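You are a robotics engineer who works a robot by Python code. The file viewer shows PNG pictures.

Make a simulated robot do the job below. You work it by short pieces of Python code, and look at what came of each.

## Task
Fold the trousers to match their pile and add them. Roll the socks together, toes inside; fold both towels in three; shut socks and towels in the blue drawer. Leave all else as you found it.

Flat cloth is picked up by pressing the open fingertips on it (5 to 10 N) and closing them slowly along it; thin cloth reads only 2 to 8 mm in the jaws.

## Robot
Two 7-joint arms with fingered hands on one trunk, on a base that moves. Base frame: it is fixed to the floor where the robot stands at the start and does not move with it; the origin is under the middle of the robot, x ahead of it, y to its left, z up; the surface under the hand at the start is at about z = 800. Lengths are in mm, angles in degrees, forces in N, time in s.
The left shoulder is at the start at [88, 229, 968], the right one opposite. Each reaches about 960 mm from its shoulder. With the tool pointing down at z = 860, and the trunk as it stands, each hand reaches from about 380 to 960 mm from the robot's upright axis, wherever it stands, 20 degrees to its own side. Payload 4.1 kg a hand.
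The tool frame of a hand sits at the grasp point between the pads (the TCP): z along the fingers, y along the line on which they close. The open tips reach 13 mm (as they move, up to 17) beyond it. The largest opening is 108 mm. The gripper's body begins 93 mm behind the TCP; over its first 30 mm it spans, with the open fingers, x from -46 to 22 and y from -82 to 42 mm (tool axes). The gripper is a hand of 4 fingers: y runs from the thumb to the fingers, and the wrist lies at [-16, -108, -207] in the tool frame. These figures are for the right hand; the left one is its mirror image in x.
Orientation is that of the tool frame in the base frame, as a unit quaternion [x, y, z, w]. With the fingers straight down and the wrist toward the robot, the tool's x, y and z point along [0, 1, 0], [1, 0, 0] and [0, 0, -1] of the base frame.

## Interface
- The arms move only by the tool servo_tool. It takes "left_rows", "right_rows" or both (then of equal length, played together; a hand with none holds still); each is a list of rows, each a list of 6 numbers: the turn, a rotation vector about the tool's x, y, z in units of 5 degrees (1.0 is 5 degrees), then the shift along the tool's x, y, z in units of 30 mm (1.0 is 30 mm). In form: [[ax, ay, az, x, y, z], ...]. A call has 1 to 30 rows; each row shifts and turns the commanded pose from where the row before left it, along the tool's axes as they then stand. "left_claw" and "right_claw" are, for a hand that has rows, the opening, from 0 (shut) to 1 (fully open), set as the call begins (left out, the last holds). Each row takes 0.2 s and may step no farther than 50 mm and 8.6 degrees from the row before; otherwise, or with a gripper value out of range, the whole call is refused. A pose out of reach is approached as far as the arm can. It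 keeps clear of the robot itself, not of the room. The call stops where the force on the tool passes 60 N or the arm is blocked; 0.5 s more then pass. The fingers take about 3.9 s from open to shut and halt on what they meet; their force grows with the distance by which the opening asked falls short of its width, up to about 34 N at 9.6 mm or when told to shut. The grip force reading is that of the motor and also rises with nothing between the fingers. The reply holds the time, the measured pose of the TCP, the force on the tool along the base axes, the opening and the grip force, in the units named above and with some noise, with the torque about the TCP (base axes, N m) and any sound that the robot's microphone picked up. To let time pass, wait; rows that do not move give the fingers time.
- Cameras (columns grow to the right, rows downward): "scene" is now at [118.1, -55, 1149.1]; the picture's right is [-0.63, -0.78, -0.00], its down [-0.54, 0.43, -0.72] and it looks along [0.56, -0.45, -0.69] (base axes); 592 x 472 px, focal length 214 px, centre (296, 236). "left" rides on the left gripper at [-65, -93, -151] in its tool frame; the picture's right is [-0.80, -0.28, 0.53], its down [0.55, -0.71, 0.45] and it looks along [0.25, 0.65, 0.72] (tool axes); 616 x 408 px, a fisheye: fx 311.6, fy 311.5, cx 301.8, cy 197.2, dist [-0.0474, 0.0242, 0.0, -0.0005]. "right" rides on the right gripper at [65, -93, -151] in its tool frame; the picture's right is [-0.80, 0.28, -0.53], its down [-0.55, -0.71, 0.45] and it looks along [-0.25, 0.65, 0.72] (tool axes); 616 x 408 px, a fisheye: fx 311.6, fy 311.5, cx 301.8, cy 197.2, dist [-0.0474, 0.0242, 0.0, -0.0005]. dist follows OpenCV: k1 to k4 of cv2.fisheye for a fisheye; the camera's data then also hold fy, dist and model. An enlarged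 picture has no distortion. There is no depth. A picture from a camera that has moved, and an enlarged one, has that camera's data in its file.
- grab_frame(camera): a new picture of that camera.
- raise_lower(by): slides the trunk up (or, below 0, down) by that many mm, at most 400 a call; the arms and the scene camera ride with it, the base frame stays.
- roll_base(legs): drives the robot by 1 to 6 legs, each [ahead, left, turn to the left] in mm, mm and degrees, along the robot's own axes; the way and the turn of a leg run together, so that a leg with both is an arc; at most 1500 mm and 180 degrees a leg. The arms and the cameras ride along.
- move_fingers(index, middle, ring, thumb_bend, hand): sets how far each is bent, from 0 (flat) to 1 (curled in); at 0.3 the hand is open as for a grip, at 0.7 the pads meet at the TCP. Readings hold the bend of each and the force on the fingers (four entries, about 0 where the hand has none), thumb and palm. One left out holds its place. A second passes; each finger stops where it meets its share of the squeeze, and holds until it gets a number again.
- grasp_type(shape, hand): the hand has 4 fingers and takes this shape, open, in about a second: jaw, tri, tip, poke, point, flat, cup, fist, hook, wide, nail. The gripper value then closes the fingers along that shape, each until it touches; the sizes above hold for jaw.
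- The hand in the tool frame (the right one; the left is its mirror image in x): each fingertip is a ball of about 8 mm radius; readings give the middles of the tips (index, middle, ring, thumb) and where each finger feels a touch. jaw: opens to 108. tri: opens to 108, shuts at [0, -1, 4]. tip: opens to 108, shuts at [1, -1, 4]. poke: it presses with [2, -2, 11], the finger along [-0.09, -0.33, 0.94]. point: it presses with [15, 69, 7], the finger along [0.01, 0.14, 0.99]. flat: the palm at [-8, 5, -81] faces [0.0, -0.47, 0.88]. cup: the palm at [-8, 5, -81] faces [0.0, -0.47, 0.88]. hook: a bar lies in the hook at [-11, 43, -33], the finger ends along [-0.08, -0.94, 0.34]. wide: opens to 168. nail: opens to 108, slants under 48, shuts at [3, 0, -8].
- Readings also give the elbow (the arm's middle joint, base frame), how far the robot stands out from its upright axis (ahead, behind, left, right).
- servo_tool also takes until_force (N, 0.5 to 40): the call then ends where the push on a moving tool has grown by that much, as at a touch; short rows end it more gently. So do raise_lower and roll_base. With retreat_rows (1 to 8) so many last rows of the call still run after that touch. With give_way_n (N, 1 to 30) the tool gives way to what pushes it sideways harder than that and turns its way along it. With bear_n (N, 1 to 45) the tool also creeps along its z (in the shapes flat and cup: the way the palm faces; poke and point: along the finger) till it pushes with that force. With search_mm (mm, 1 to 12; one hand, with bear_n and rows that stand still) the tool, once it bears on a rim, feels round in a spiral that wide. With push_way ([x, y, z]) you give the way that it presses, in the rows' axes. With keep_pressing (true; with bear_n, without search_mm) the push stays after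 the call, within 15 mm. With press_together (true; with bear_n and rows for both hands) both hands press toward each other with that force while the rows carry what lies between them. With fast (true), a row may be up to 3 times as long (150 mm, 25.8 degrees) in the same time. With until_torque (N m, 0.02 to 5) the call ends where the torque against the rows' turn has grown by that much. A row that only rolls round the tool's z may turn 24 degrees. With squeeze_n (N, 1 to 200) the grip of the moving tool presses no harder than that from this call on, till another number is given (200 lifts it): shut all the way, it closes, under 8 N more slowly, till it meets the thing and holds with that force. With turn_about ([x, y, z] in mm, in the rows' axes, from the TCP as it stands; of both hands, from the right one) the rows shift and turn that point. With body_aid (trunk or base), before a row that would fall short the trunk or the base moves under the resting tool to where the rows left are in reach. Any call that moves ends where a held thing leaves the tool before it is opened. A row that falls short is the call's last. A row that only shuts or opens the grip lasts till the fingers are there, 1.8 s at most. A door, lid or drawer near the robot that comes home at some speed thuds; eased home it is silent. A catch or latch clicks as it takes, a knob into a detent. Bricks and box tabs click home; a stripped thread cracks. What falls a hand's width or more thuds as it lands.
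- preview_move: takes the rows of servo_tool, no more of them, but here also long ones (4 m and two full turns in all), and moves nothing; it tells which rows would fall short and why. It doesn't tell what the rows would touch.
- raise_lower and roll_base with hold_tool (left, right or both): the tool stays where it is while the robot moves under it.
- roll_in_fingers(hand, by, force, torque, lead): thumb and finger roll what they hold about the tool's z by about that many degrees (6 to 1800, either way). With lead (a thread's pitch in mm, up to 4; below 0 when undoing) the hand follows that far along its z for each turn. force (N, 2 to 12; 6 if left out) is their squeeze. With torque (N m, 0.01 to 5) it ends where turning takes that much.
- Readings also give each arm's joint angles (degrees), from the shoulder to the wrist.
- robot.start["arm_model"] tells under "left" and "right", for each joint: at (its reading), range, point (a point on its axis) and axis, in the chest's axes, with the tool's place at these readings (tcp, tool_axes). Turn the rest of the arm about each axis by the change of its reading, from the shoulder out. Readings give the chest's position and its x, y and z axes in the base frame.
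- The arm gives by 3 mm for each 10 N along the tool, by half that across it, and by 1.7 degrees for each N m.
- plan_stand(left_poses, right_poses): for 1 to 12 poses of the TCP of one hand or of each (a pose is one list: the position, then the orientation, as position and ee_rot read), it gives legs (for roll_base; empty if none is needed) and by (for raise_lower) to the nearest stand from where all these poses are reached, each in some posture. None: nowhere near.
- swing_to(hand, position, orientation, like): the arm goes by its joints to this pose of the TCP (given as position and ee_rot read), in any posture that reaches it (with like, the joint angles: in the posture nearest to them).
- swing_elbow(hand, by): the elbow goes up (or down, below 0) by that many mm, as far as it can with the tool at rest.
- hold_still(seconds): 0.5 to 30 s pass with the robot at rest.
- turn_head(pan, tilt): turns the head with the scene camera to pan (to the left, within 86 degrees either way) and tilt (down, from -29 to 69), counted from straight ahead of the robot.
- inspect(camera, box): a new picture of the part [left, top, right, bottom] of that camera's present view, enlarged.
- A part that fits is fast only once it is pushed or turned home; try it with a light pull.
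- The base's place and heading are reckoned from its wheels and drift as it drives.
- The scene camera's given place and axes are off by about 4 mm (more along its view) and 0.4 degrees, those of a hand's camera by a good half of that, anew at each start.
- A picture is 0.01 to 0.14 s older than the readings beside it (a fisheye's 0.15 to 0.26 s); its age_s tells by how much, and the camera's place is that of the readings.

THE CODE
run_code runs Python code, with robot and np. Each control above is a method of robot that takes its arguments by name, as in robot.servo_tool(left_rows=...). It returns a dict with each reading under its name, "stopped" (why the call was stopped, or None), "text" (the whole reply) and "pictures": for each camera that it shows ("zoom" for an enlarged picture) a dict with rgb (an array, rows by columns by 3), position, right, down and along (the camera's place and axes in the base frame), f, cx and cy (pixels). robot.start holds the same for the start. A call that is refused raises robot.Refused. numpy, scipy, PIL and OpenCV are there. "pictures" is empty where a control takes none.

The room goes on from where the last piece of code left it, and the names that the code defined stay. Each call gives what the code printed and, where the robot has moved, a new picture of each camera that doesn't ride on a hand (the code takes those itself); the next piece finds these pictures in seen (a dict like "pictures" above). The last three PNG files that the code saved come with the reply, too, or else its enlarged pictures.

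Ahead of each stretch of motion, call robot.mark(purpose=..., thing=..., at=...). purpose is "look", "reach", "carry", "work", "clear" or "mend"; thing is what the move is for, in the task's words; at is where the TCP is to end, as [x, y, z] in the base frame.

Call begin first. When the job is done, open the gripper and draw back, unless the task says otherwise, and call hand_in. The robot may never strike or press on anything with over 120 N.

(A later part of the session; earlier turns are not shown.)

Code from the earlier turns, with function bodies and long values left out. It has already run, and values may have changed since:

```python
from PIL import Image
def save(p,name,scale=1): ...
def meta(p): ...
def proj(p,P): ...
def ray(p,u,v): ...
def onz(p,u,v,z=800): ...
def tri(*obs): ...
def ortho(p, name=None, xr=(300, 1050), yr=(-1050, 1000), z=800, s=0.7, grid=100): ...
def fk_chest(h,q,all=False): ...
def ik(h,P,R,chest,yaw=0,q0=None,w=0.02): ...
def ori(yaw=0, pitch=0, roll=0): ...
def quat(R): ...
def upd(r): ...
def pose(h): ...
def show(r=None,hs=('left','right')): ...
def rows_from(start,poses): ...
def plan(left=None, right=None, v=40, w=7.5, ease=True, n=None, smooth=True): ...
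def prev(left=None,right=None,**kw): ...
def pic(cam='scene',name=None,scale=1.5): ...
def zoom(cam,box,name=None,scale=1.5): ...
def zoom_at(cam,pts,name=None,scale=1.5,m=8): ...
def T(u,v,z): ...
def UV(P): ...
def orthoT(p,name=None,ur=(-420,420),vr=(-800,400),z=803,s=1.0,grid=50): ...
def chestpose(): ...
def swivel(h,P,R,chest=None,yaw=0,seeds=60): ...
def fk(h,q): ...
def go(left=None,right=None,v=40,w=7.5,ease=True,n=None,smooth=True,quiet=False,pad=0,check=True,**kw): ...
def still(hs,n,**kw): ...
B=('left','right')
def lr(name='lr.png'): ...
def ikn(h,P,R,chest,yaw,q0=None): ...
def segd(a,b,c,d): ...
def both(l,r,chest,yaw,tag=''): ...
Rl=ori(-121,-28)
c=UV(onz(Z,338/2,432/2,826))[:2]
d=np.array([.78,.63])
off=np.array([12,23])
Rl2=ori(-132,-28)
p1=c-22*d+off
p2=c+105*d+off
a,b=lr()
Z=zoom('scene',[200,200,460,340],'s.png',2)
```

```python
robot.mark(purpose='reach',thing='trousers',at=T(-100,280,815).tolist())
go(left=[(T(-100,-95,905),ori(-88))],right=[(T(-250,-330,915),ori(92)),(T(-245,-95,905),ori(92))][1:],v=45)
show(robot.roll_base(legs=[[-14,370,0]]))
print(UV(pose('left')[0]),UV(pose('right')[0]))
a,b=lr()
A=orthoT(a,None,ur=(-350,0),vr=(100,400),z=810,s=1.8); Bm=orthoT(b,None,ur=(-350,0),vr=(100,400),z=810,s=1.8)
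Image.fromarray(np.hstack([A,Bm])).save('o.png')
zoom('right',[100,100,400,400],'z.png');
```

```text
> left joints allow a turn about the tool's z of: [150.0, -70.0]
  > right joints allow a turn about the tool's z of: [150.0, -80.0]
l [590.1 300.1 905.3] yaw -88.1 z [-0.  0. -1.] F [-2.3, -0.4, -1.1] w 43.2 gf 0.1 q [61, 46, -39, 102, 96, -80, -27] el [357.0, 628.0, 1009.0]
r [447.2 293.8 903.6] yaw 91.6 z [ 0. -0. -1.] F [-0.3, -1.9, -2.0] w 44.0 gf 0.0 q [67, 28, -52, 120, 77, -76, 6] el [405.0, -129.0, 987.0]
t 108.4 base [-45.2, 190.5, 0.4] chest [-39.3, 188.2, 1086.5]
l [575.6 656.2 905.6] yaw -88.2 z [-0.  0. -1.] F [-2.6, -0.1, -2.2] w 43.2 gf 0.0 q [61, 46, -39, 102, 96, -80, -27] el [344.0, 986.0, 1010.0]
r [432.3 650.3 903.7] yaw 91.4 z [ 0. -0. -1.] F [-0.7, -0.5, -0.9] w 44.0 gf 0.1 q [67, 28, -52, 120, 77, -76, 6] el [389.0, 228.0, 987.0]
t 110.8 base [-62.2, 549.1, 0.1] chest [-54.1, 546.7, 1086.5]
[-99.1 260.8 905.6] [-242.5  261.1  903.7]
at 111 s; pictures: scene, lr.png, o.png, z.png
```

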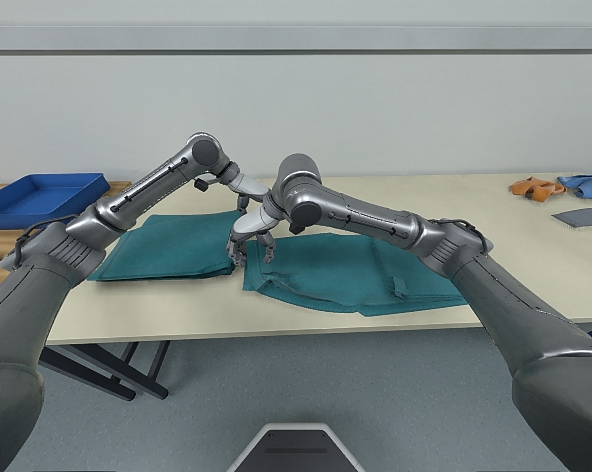

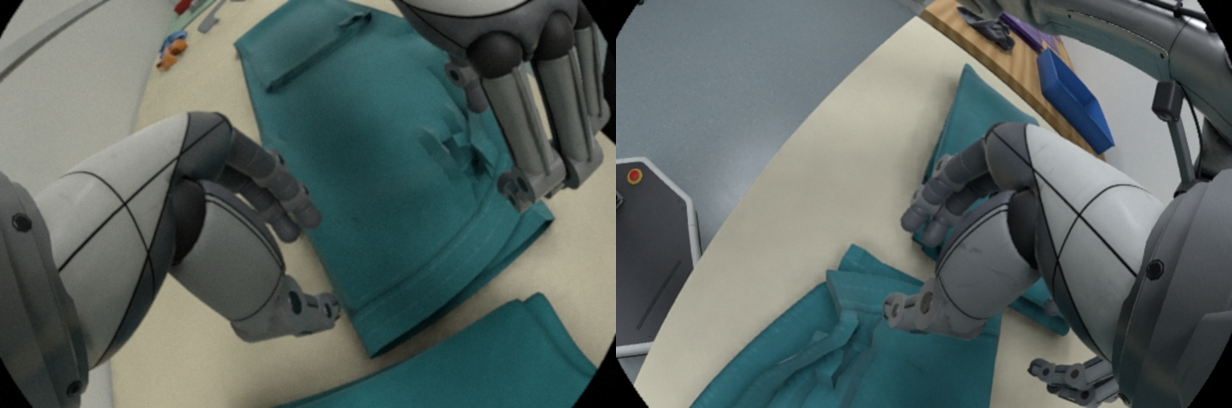

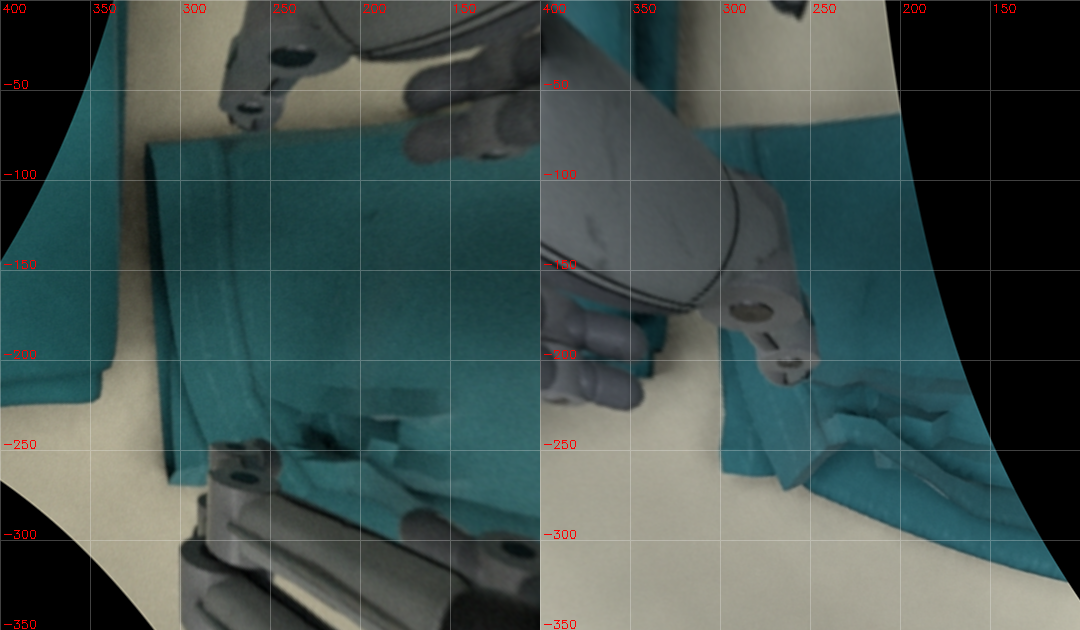

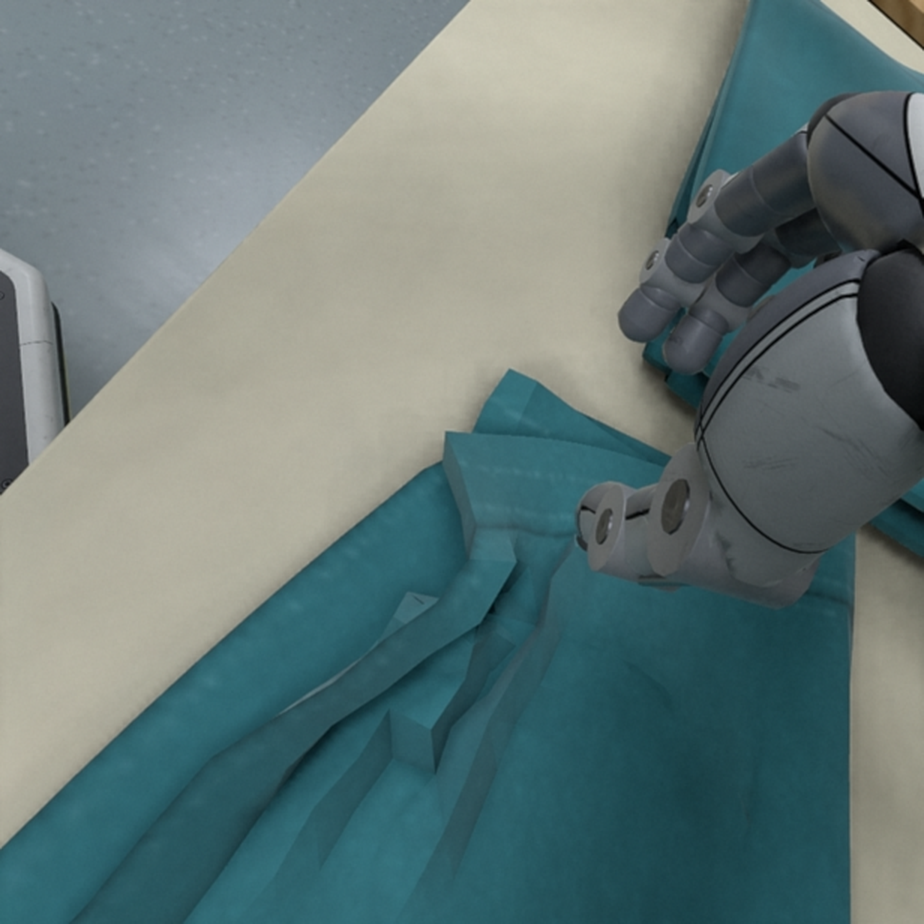

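```python
go(left=[(T(-100,277,865),ori(-85)),(T(-100,277,827),ori(-85))],right=[(T(-243,268,865),ori(92,-5)),(T(-243,268,828),ori(92,-5))],v=25,quiet=True)
still(B,6,bear_n=7)
a,b=lr('lr0.png')
still(B,9,bear_n=7,left_claw=0,right_claw=0,squeeze_n=12)
a,b=lr()
```

```text
> left joints allow a turn about the tool's z of: [160.0, -70.0]
  > right joints allow a turn about the tool's z of: [150.0, -80.0]
l [574.4 673.2 816.3] yaw -85.0 z [ 0.   -0.01 -1.  ] F [0.8, -0.3, 7.3] w 43.4 gf 0.1 q [53, 46, -42, 102, 89, -74, -30] el [317.0, 998.0, 960.0]
r [431.5 658.  817.2] yaw 92.1 z [ 0.01 -0.08 -1.  ] F [1.9, -0.3, 6.2] w 43.6 gf 0.2 q [62, 25, -60, 116, 70, -74, 3] el [378.0, 241.0, 950.0]
t 113.9 base [-62.2, 548.8, 0.1] chest [-55.3, 547.8, 1086.7]
    left finger forces [0.1, 0.0, 0.0, 0.1, 0.0, 0.0] tips [[-9.1, 29.2, 4.1], [9.4, 29.1, 3.4], [27.4, 30.2, 0.0], [1.2, -30.4, 2.7]]
    right finger forces [0.0, 0.0, 0.1, 0.0, 0.0, 0.0] tips [[9.2, 28.8, 3.9], [-10.2, 29.2, 3.1], [-27.8, 30.2, -0.1], [-2.1, -28.5, 2.8]]
  > left joints allow a turn about the tool's z of: [160.0, -70.0]
  > right joints allow a turn about the tool's z of: [150.0, -80.0]
l [573.6 671.4 816.6] yaw -85.0 z [ 0.   -0.01 -1.  ] F [-0.2, -2.2, 7.7] w 9.0 gf 12.1 q [53, 46, -42, 102, 89, -74, -30] el [317.0, 998.0, 960.0]
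r [431.2 656.6 815.9] yaw 92.1 z [ 0.01 -0.09 -1.  ] F [0.2, -0.1, 6.9] w 1.2 gf 11.8 q [63, 25, -60, 115, 70, -74, 2] el [378.0, 241.0, 950.0]
t 118.4 base [-62.2, 548.8, 0.1] chest [-55.6, 547.3, 1086.6]
    left finger forces [0.0, 0.0, 0.0, 0.1, 0.0, 0.1] tips [[-8.1, 12.1, 4.9], [10.3, 15.6, 3.9], [27.9, 8.5, -0.9], [-2.7, -6.2, 2.0]]
    right finger forces [0.0, 0.1, 0.1, 0.0, 0.0, 0.1] tips [[7.6, 6.3, 3.2], [-9.8, 3.5, 4.4], [-27.9, 2.8, -0.4], [1.1, -10.0, 2.7]]
at 118 s; pictures: scene, lr0.png, lr.png
```

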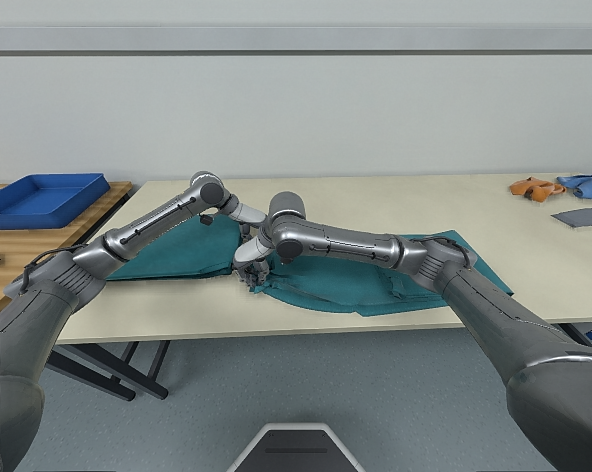

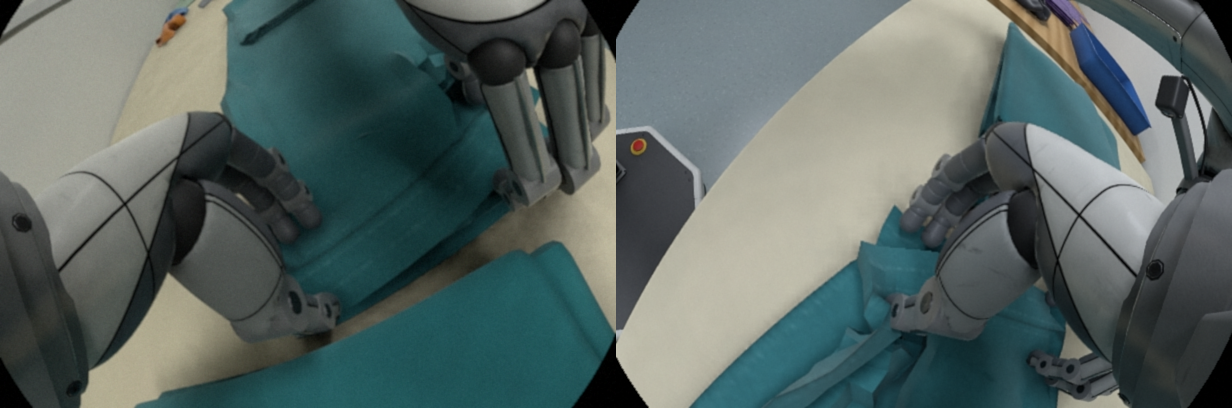

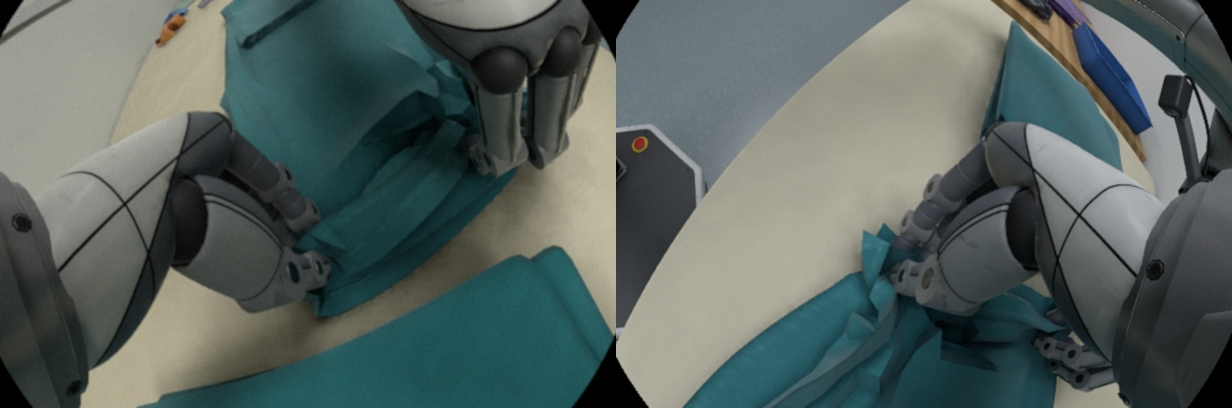

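```python
robot.mark(purpose='work',thing='trousers',at=T(-45,-330,845).tolist())
go(left=[(T(-100,266,850),None),(T(-93,180,945),ori(-84))],right=[(T(-243,258,850),None),(T(-237,171,945),ori(95,0))],v=25)
a,b=lr(); Z=zoom('scene',[200,200,420,330],'s.png',2)
```

```text
> left joints allow a turn about the tool's z of: [150.0, -70.0]
  > right joints allow a turn about the tool's z of: [160.0, -90.0]
l [586. 577. 940.] yaw -84.0 z [-0.01  0.   -1.  ] F [-1.6, 1.3, -0.6] w 6.8 gf 11.5 q [68, 38, -42, 99, 90, -80, -16] el [378.0, 929.0, 1025.0]
r [442.7 560.7 942.4] yaw 94.9 z [-0.01 -0.   -1.  ] F [-0.2, -0.1, -0.1] w 1.0 gf 11.7 q [66, 40, -43, 123, 91, -78, -4] el [371.0, 153.0, 1016.0]
t 121.6 base [-62.2, 548.8, 0.1] chest [-53.9, 547.1, 1086.5]
at 122 s; pictures: scene, lr.png, s.png
```

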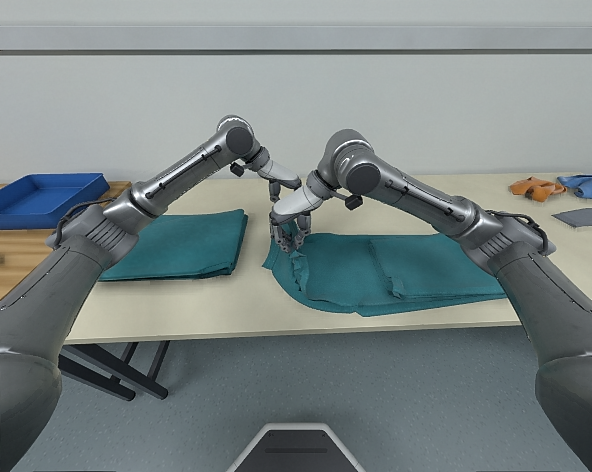

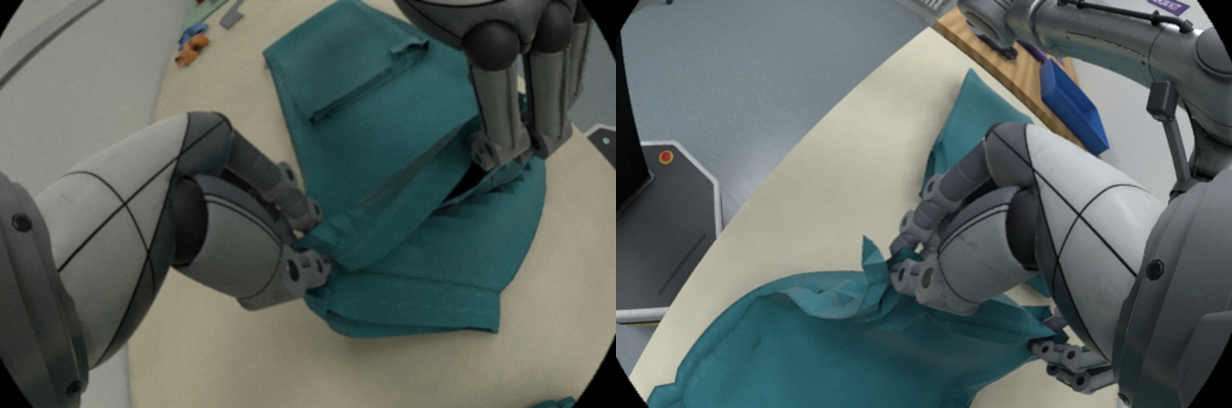

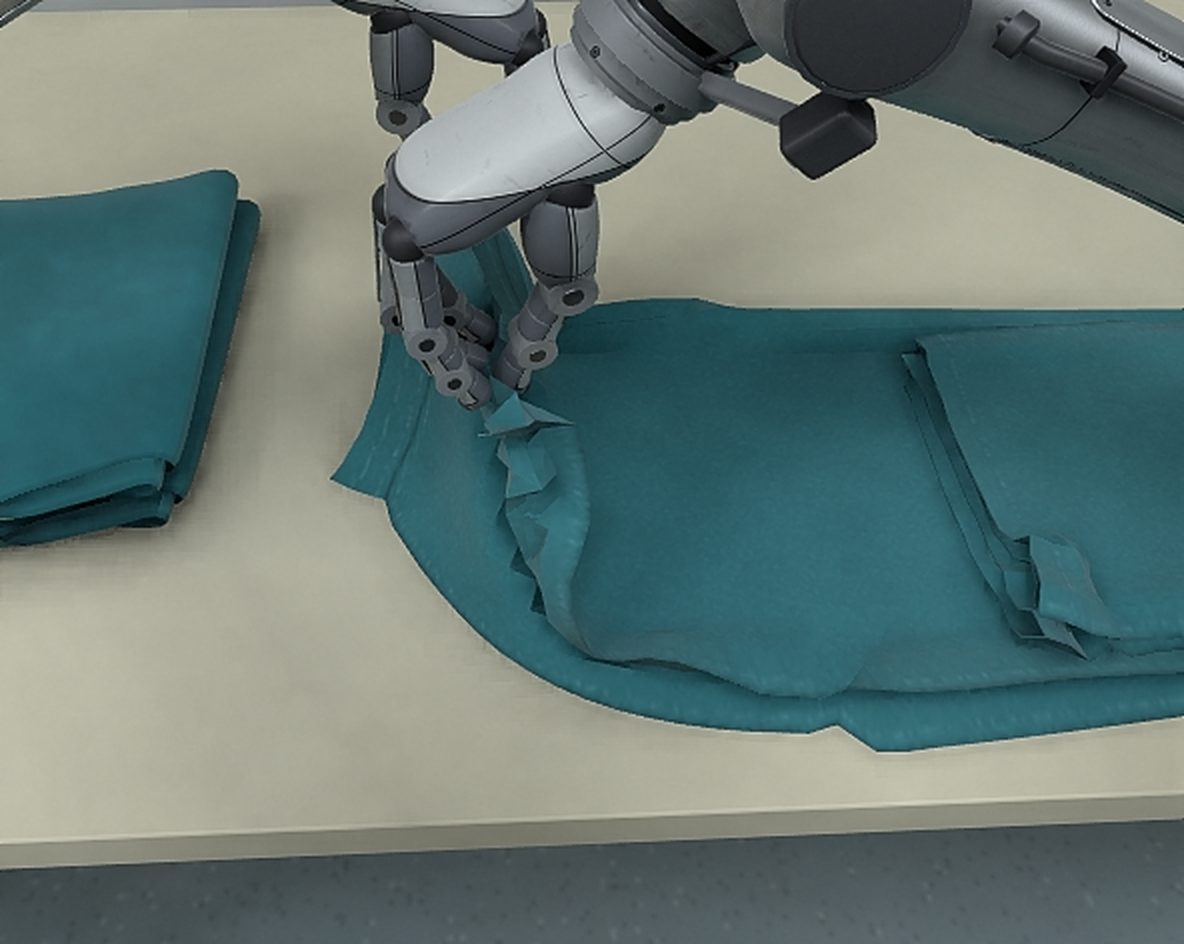

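```python
show(robot.roll_base(legs=[[45,-390,0]]))
print(UV(pose('left')[0]),UV(pose('right')[0]))
a,b=lr(); Z=zoom('scene',[180,200,440,340],'s.png',2)
```

```text
l [628.3 180.2 939.8] yaw -84.2 z [-0.01  0.   -1.  ] F [-0.8, -0.2, -2.9] w 6.8 gf 11.6 q [68, 38, -42, 99, 90, -80, -16] el [422.0, 533.0, 1025.0]
r [485.2 164.8 941.8] yaw 94.7 z [-0.01 -0.   -1.  ] F [-0.7, 0.3, -0.7] w 1.0 gf 12.1 q [66, 40, -43, 123, 91, -78, -4] el [413.0, -243.0, 1015.0]
t 124.7 base [-15.1, 152.5, 0.0] chest [-11.1, 152.5, 1086.5]
[ -67.2 -217.1  939.8] [-210.9 -226.2  941.8]
at 125 s; pictures: scene, lr.png, s.png
```

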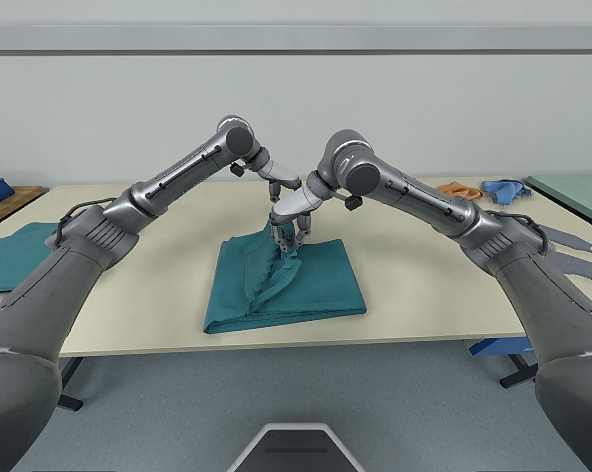

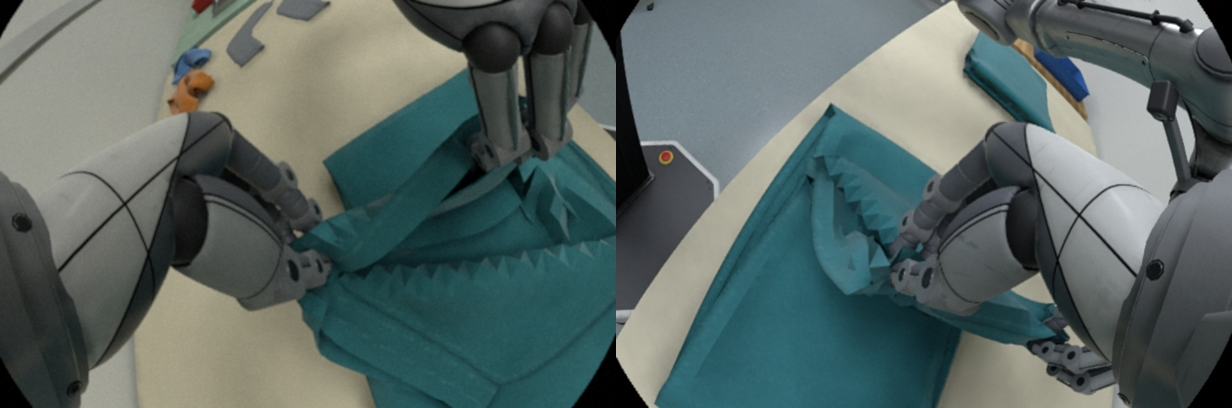

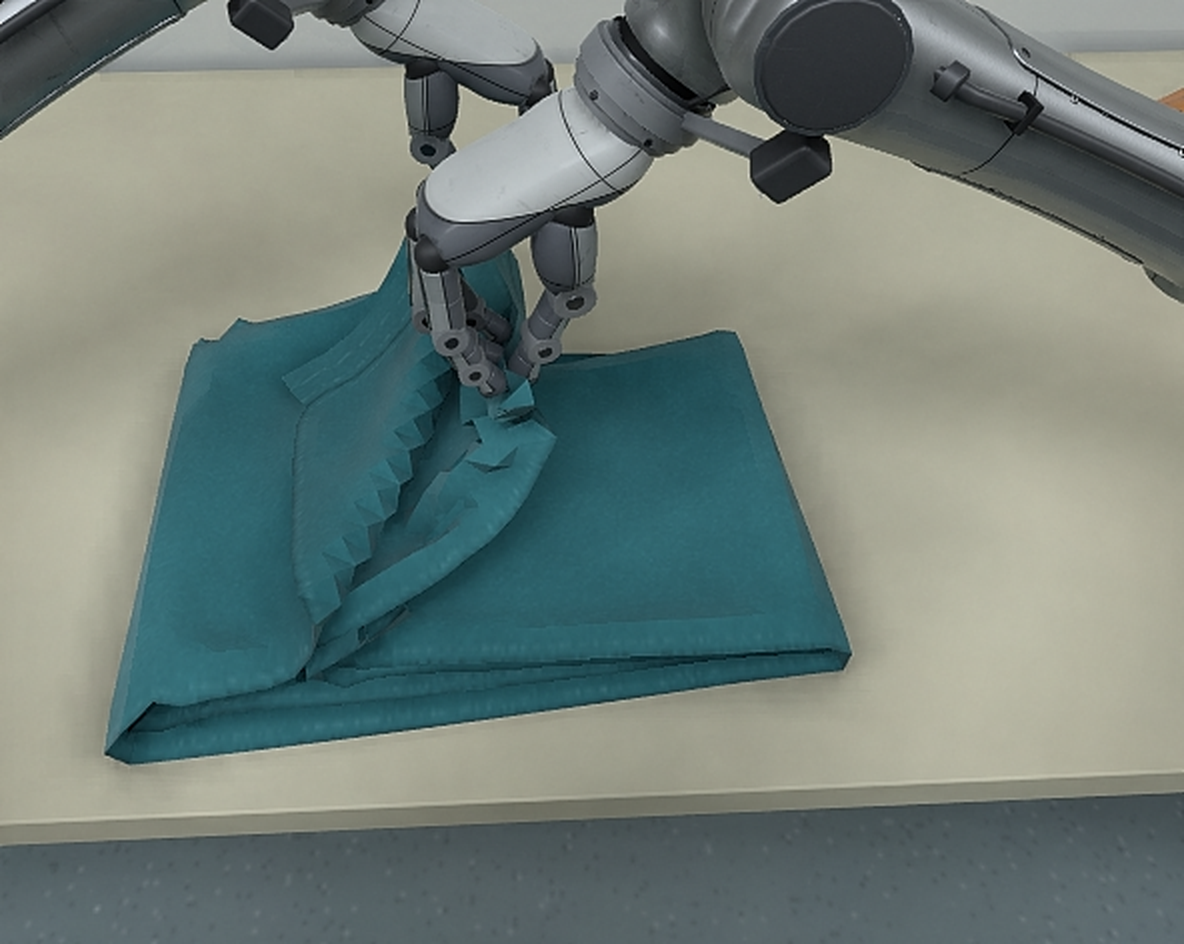

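```python
print('nose near',UV(onz(Z,105/2,752/2,812)),'far',UV(onz(Z,192/2,345/2,820)),'2/3 nose',UV(onz(Z,851/2,657/2,812)),UV(onz(Z,737/2,335/2,818)))
go(left=[(T(-58,-280,905),None),(T(-52,-330,845),None)],right=[(T(-202,-291,905),None),(T(-196,-343,845),None)],v=22)
a,b=lr(); Z=zoom('scene',[180,200,440,340],'s.png',2); orthoT(Z,'o.png',ur=(-400,50),vr=(-550,100),s=1.6,z=820);
```

```text
nose near [-347.3  -19.7  812. ] far [-60.2  -4.4 820. ] 2/3 nose [-312.4 -408.5  812. ] [ -64.1 -395.7  818. ]
  > left joints allow a turn about the tool's z of: [60.0, -70.0]
  > right joints allow a turn about the tool's z of: [160.0, -90.0]
l [648.5  67.9 845.1] yaw -84.2 z [-0.01  0.   -1.  ] F [-1.9, -0.6, -1.5] w 6.8 gf 12.1 q [68, 23, -50, 86, 79, -72, -18] el [437.0, 437.0, 983.0]
r [505.6  48.3 845.4] yaw 94.7 z [-0. -0. -1.] F [0.1, 0.3, 0.3] w 1.0 gf 11.8 q [50, 52, -41, 123, 92, -75, -22] el [337.0, -331.0, 970.0]
t 127.7 base [-15.2, 152.6, 0.0] chest [-11.3, 151.4, 1086.5]
at 128 s; pictures: scene, lr.png, s.png, o.png
```

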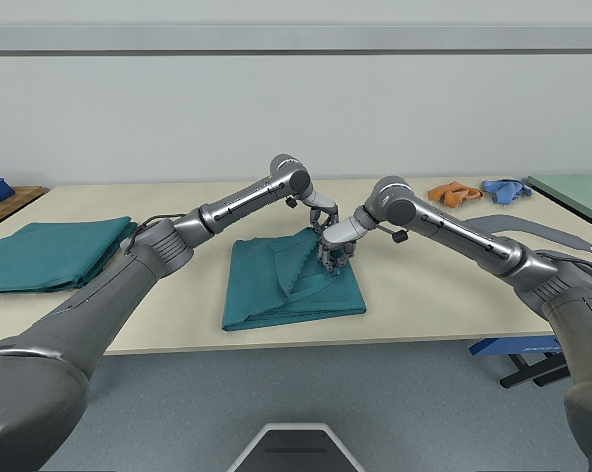

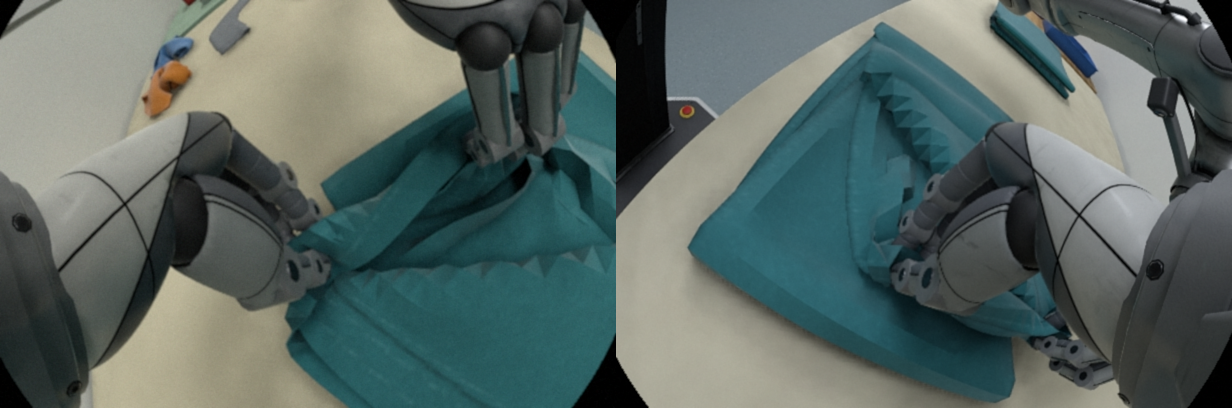

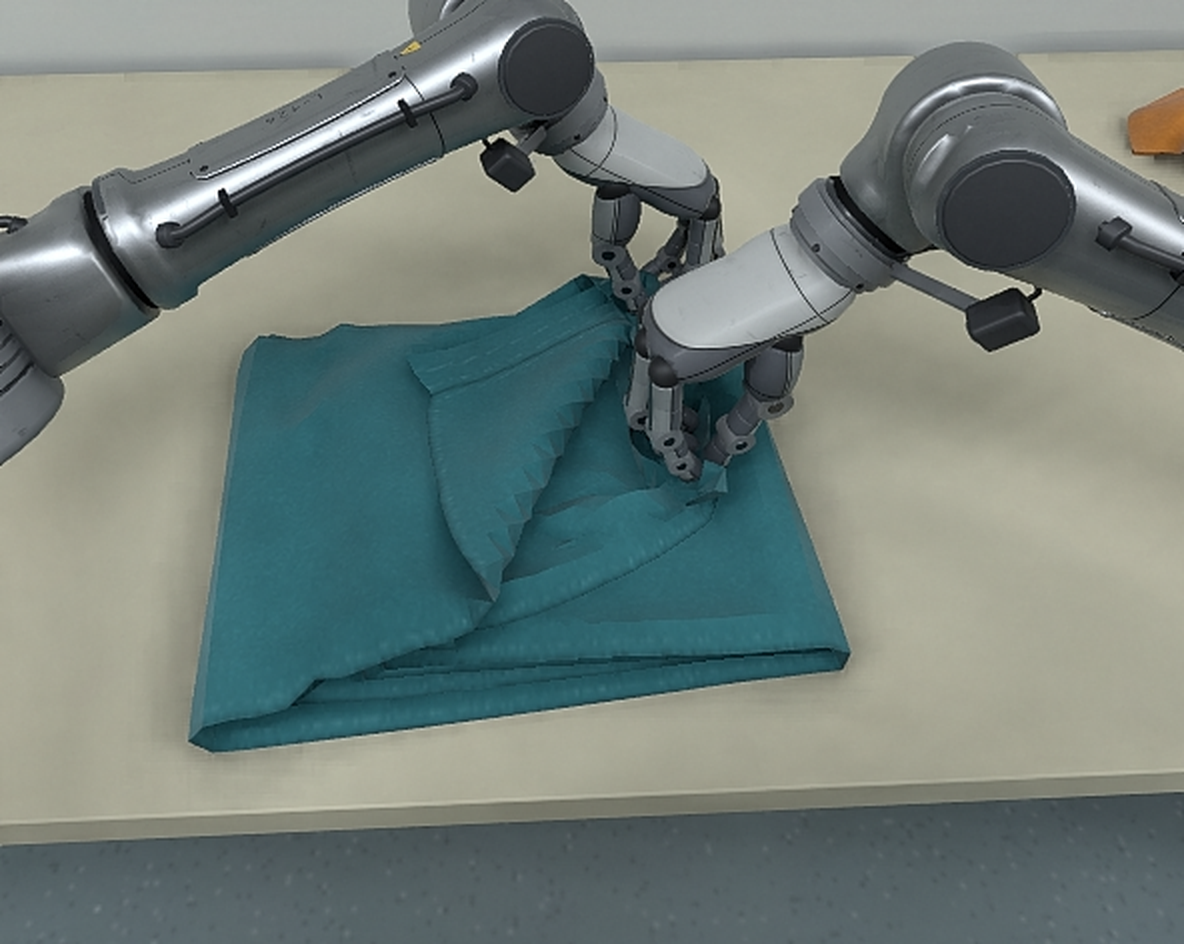

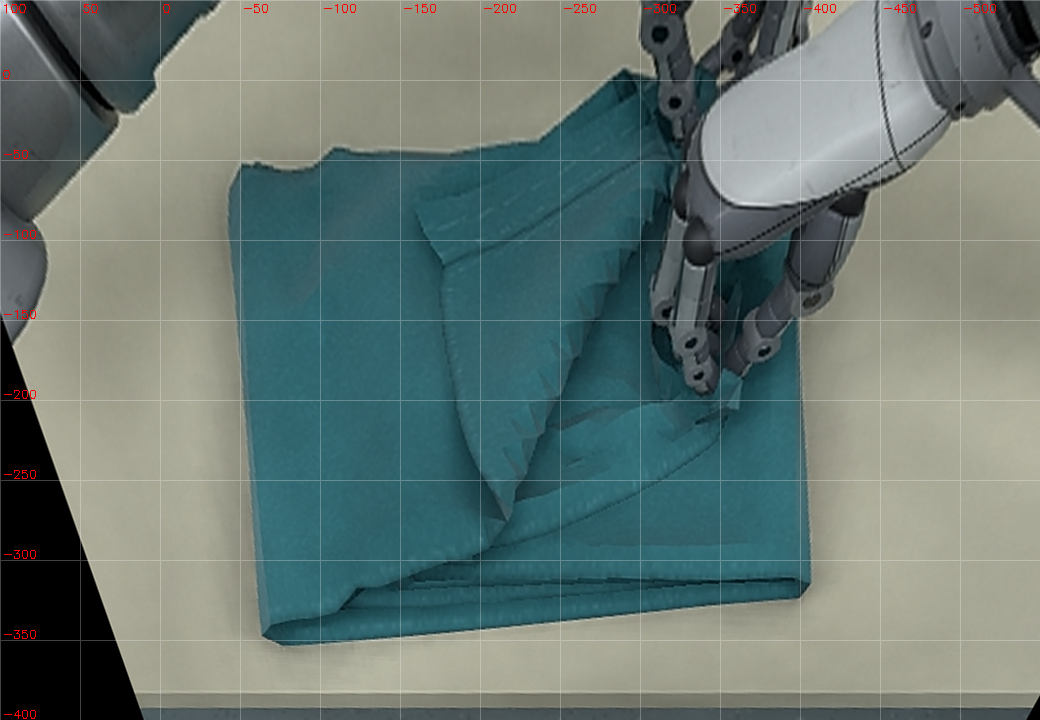

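```python
robot.mark(purpose='clear',thing='trousers',at=T(-50,-405,880).tolist())
go(left=[(T(-52,-336,838),None)],right=[(T(-196,-349,838),None)],n=6,left_claw=.4,right_claw=.4,quiet=True)
go(left=[(T(-50,-360,833),None),(T(-48,-400,832),None),(T(-46,-412,860),None),(T(-40,-400,915),None)],right=[(T(-194,-373,835),None),(T(-192,-413,834),None),(T(-192,-425,860),None),(T(-200,-415,915),None)],v=18)
a,b=lr('lr0.png')
robot.mark(purpose='mend',thing='trousers',at=T(-90,-170,890).tolist())
Rr=ori(64,-28)
go(left=[(T(-20,-150,950),ori(-85)),(T(-100,170,950),ori(-70))],right=[(T(-190,-330,925),ori(85,-10)),(T(-92,-165,895),Rr)],v=45)
a,b=lr(); Z=zoom('scene',[180,200,440,340],'s.png',2); orthoT(b,'o.png',ur=(-400,50),vr=(-550,100),s=1.6,z=832);
```

```text
> left joints allow a turn about the tool's z of: [40.0, -90.0]
  > right joints allow a turn about the tool's z of: [90.0, -90.0]
l [ 6.638e+02 -9.000e-01  9.156e+02] yaw -84.2 z [-0.01  0.   -1.  ] F [-0.8, -1.0, -2.1] w 42.0 gf 0.1 q [79, 15, -49, 74, 82, -74, -17] el [453.0, 366.0, 1040.0]
r [504.4 -23.4 914.4] yaw 94.7 z [-0. -0. -1.] F [-1.1, -2.4, -0.6] w 43.6 gf 0.0 q [52, 62, -32, 123, 106, -79, -27] el [310.0, -376.0, 1022.0]
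t 132.0 base [-15.2, 152.5, 0.0] chest [-11.2, 150.6, 1086.9]
  > left joints allow a turn about the tool's z of: [140.0, -190.0]
  > right joints allow a turn about the tool's z of: [120.0, -60.0]
l [577.7 565.7 949.1] yaw -70.2 z [ 0.  0. -1.] F [0.3, -0.9, -0.8] w 42.0 gf 0.1 q [42, 76, -18, 99, 110, -84, -39] el [229.0, 737.0, 1059.0]
r [601.3 232.1 896.1] yaw 63.9 z [-0.21 -0.42 -0.88] F [-1.2, -1.4, -0.6] w 43.6 gf 0.0 q [83, 19, -61, 85, 81, -92, 15] el [458.0, -77.0, 1073.0]
t 136.2 base [-15.2, 152.6, 0.0] chest [-11.5, 154.6, 1086.5]
at 136 s; pictures: scene, lr.png, s.png, o.png
```

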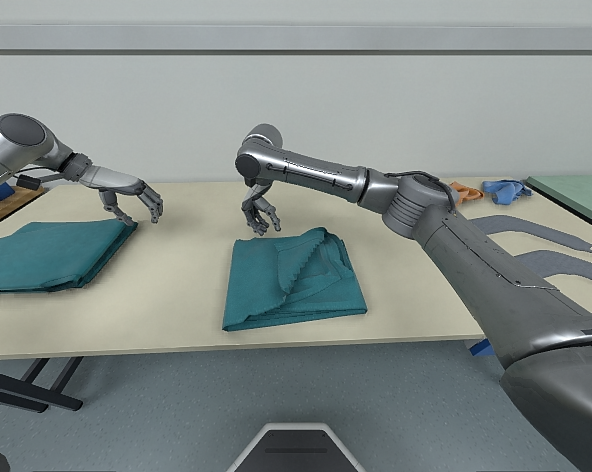

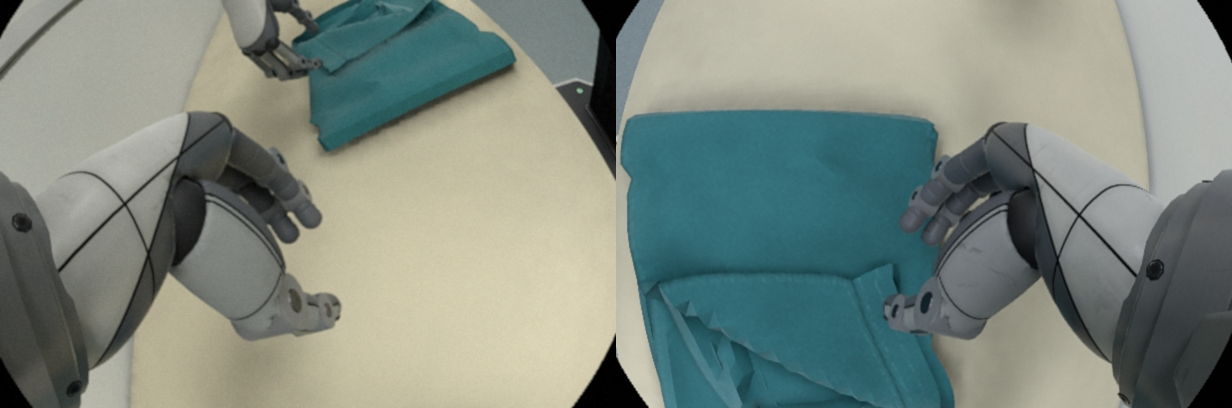

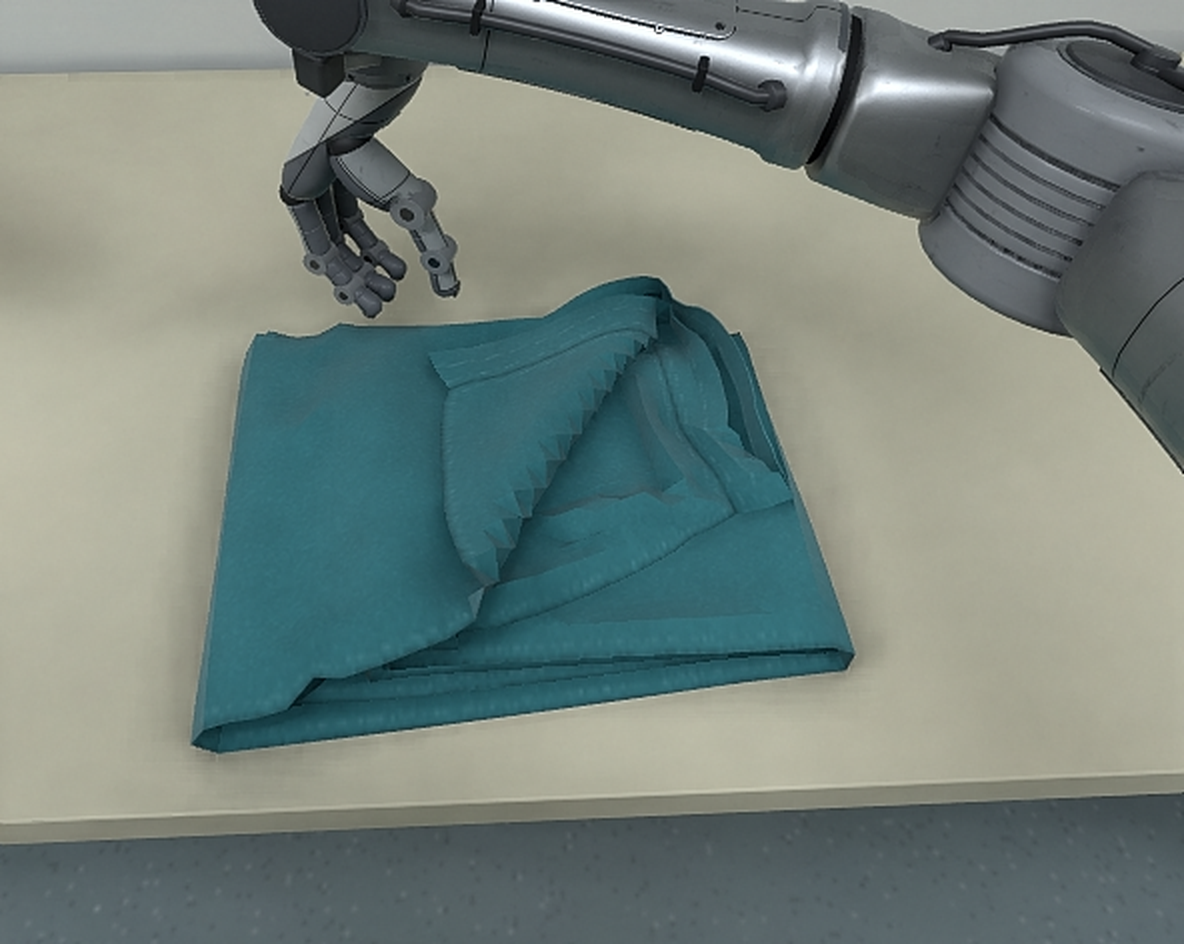

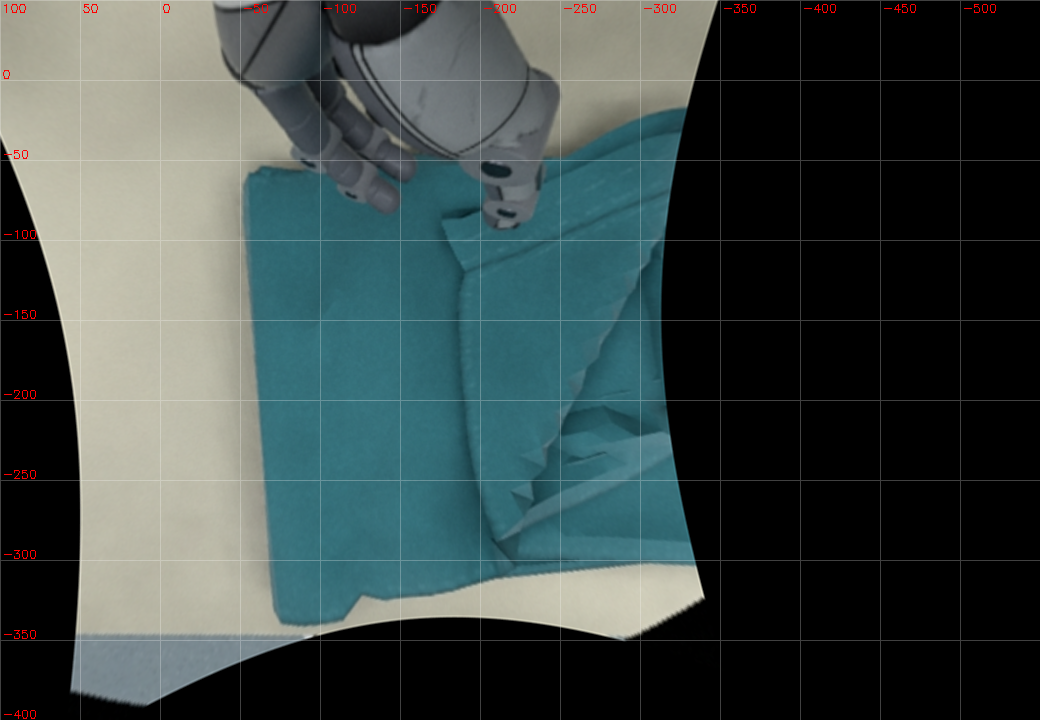

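```python
X,e=tri((Z,429/2,354/2),(b,276,264)); print(UV(X),e)
c=np.array([-100,-180]); d=np.array([-.45,-.89]); off=25*d+np.array([-9,4.5])
p1=c-22*d+off; p2=c+150*d+off
go(right=[(T(*(p1-4*d),856),Rr),(T(*p1,846.5),Rr),(T(*(p1+20*d),846),Rr),(T(*p2,846),Rr)],v=16)
a,b=lr(); Z=zoom('scene',[200,200,420,340],'s.png',2)
```

```text
[ -88.6 -174.7  832.4] [1.6503741060362007, 1.6503741060361676]
  > right joints allow a turn about the tool's z of: [160.0, -180.0]
r [513.5  60.6 845.9] yaw 64.0 z [-0.2  -0.42 -0.88] F [-0.6, 1.0, 0.1] w 43.6 gf 0.1 q [68, 45, -60, 121, 79, -90, 22] el [404.9, -265.0, 1030.0]
t 139.8 base [-15.1, 152.6, 0.0] chest [-11.8, 153.6, 1086.3]
at 140 s; pictures: scene, lr.png, s.png
```

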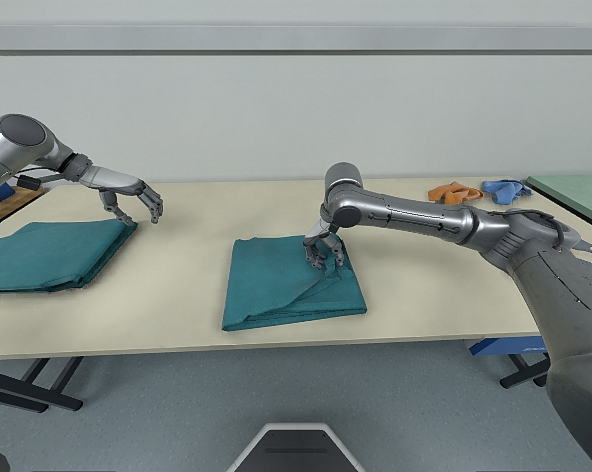

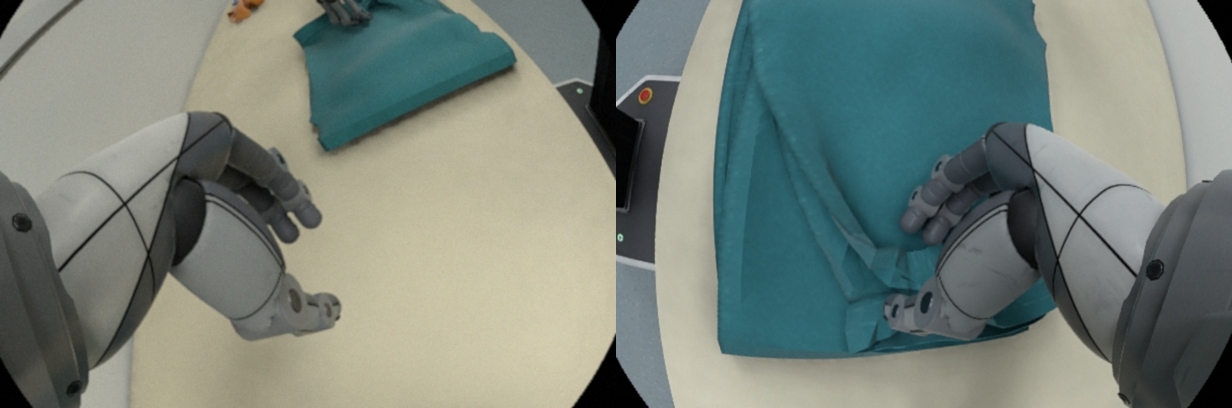

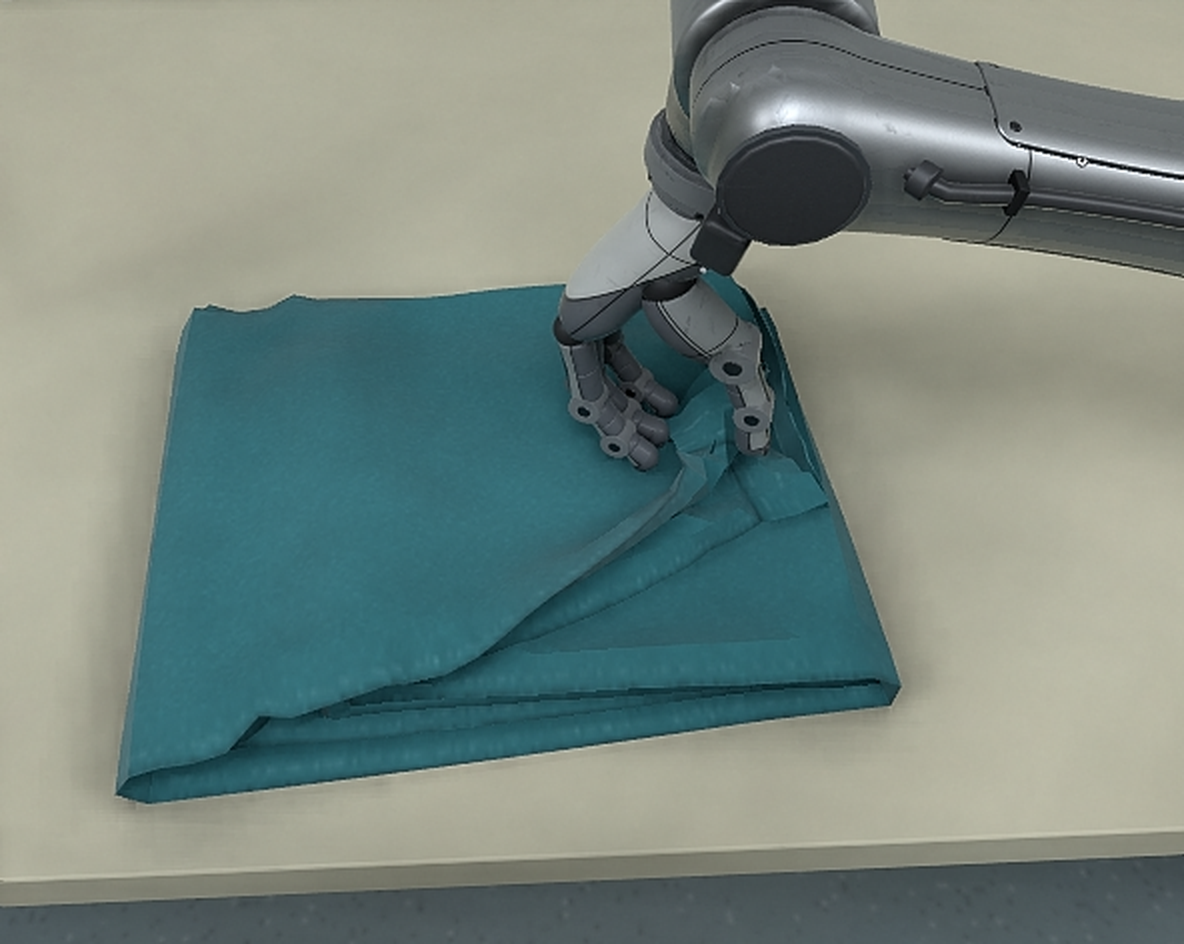

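```python
p3=p2+70*d
go(right=[(T(*(p2+25*d),848),Rr),(T(*p3,849),Rr),(T(*(p3+12*d),875),Rr),(T(-215,-440,930),ori(75,-10))],v=18)
a,b=lr(); Z=zoom('scene',[200,200,420,340],'s.png',2);orthoT(Z,'o.png',ur=(-400,50),vr=(-550,100),s=1.6,z=825);
```

```text
> right joints allow a turn about the tool's z of: [50.0, -190.0]
r [490.8 -49.9 929.8] yaw 75.0 z [-0.04 -0.17 -0.98] F [-1.0, 0.8, -1.0] w 43.6 gf 0.0 q [57, 70, -39, 131, 98, -76, -3] el [292.0, -398.0, 1075.0]
t 142.5 base [-15.2, 152.6, 0.0] chest [-12.3, 152.9, 1086.3]
at 143 s; pictures: scene, lr.png, s.png, o.png
```

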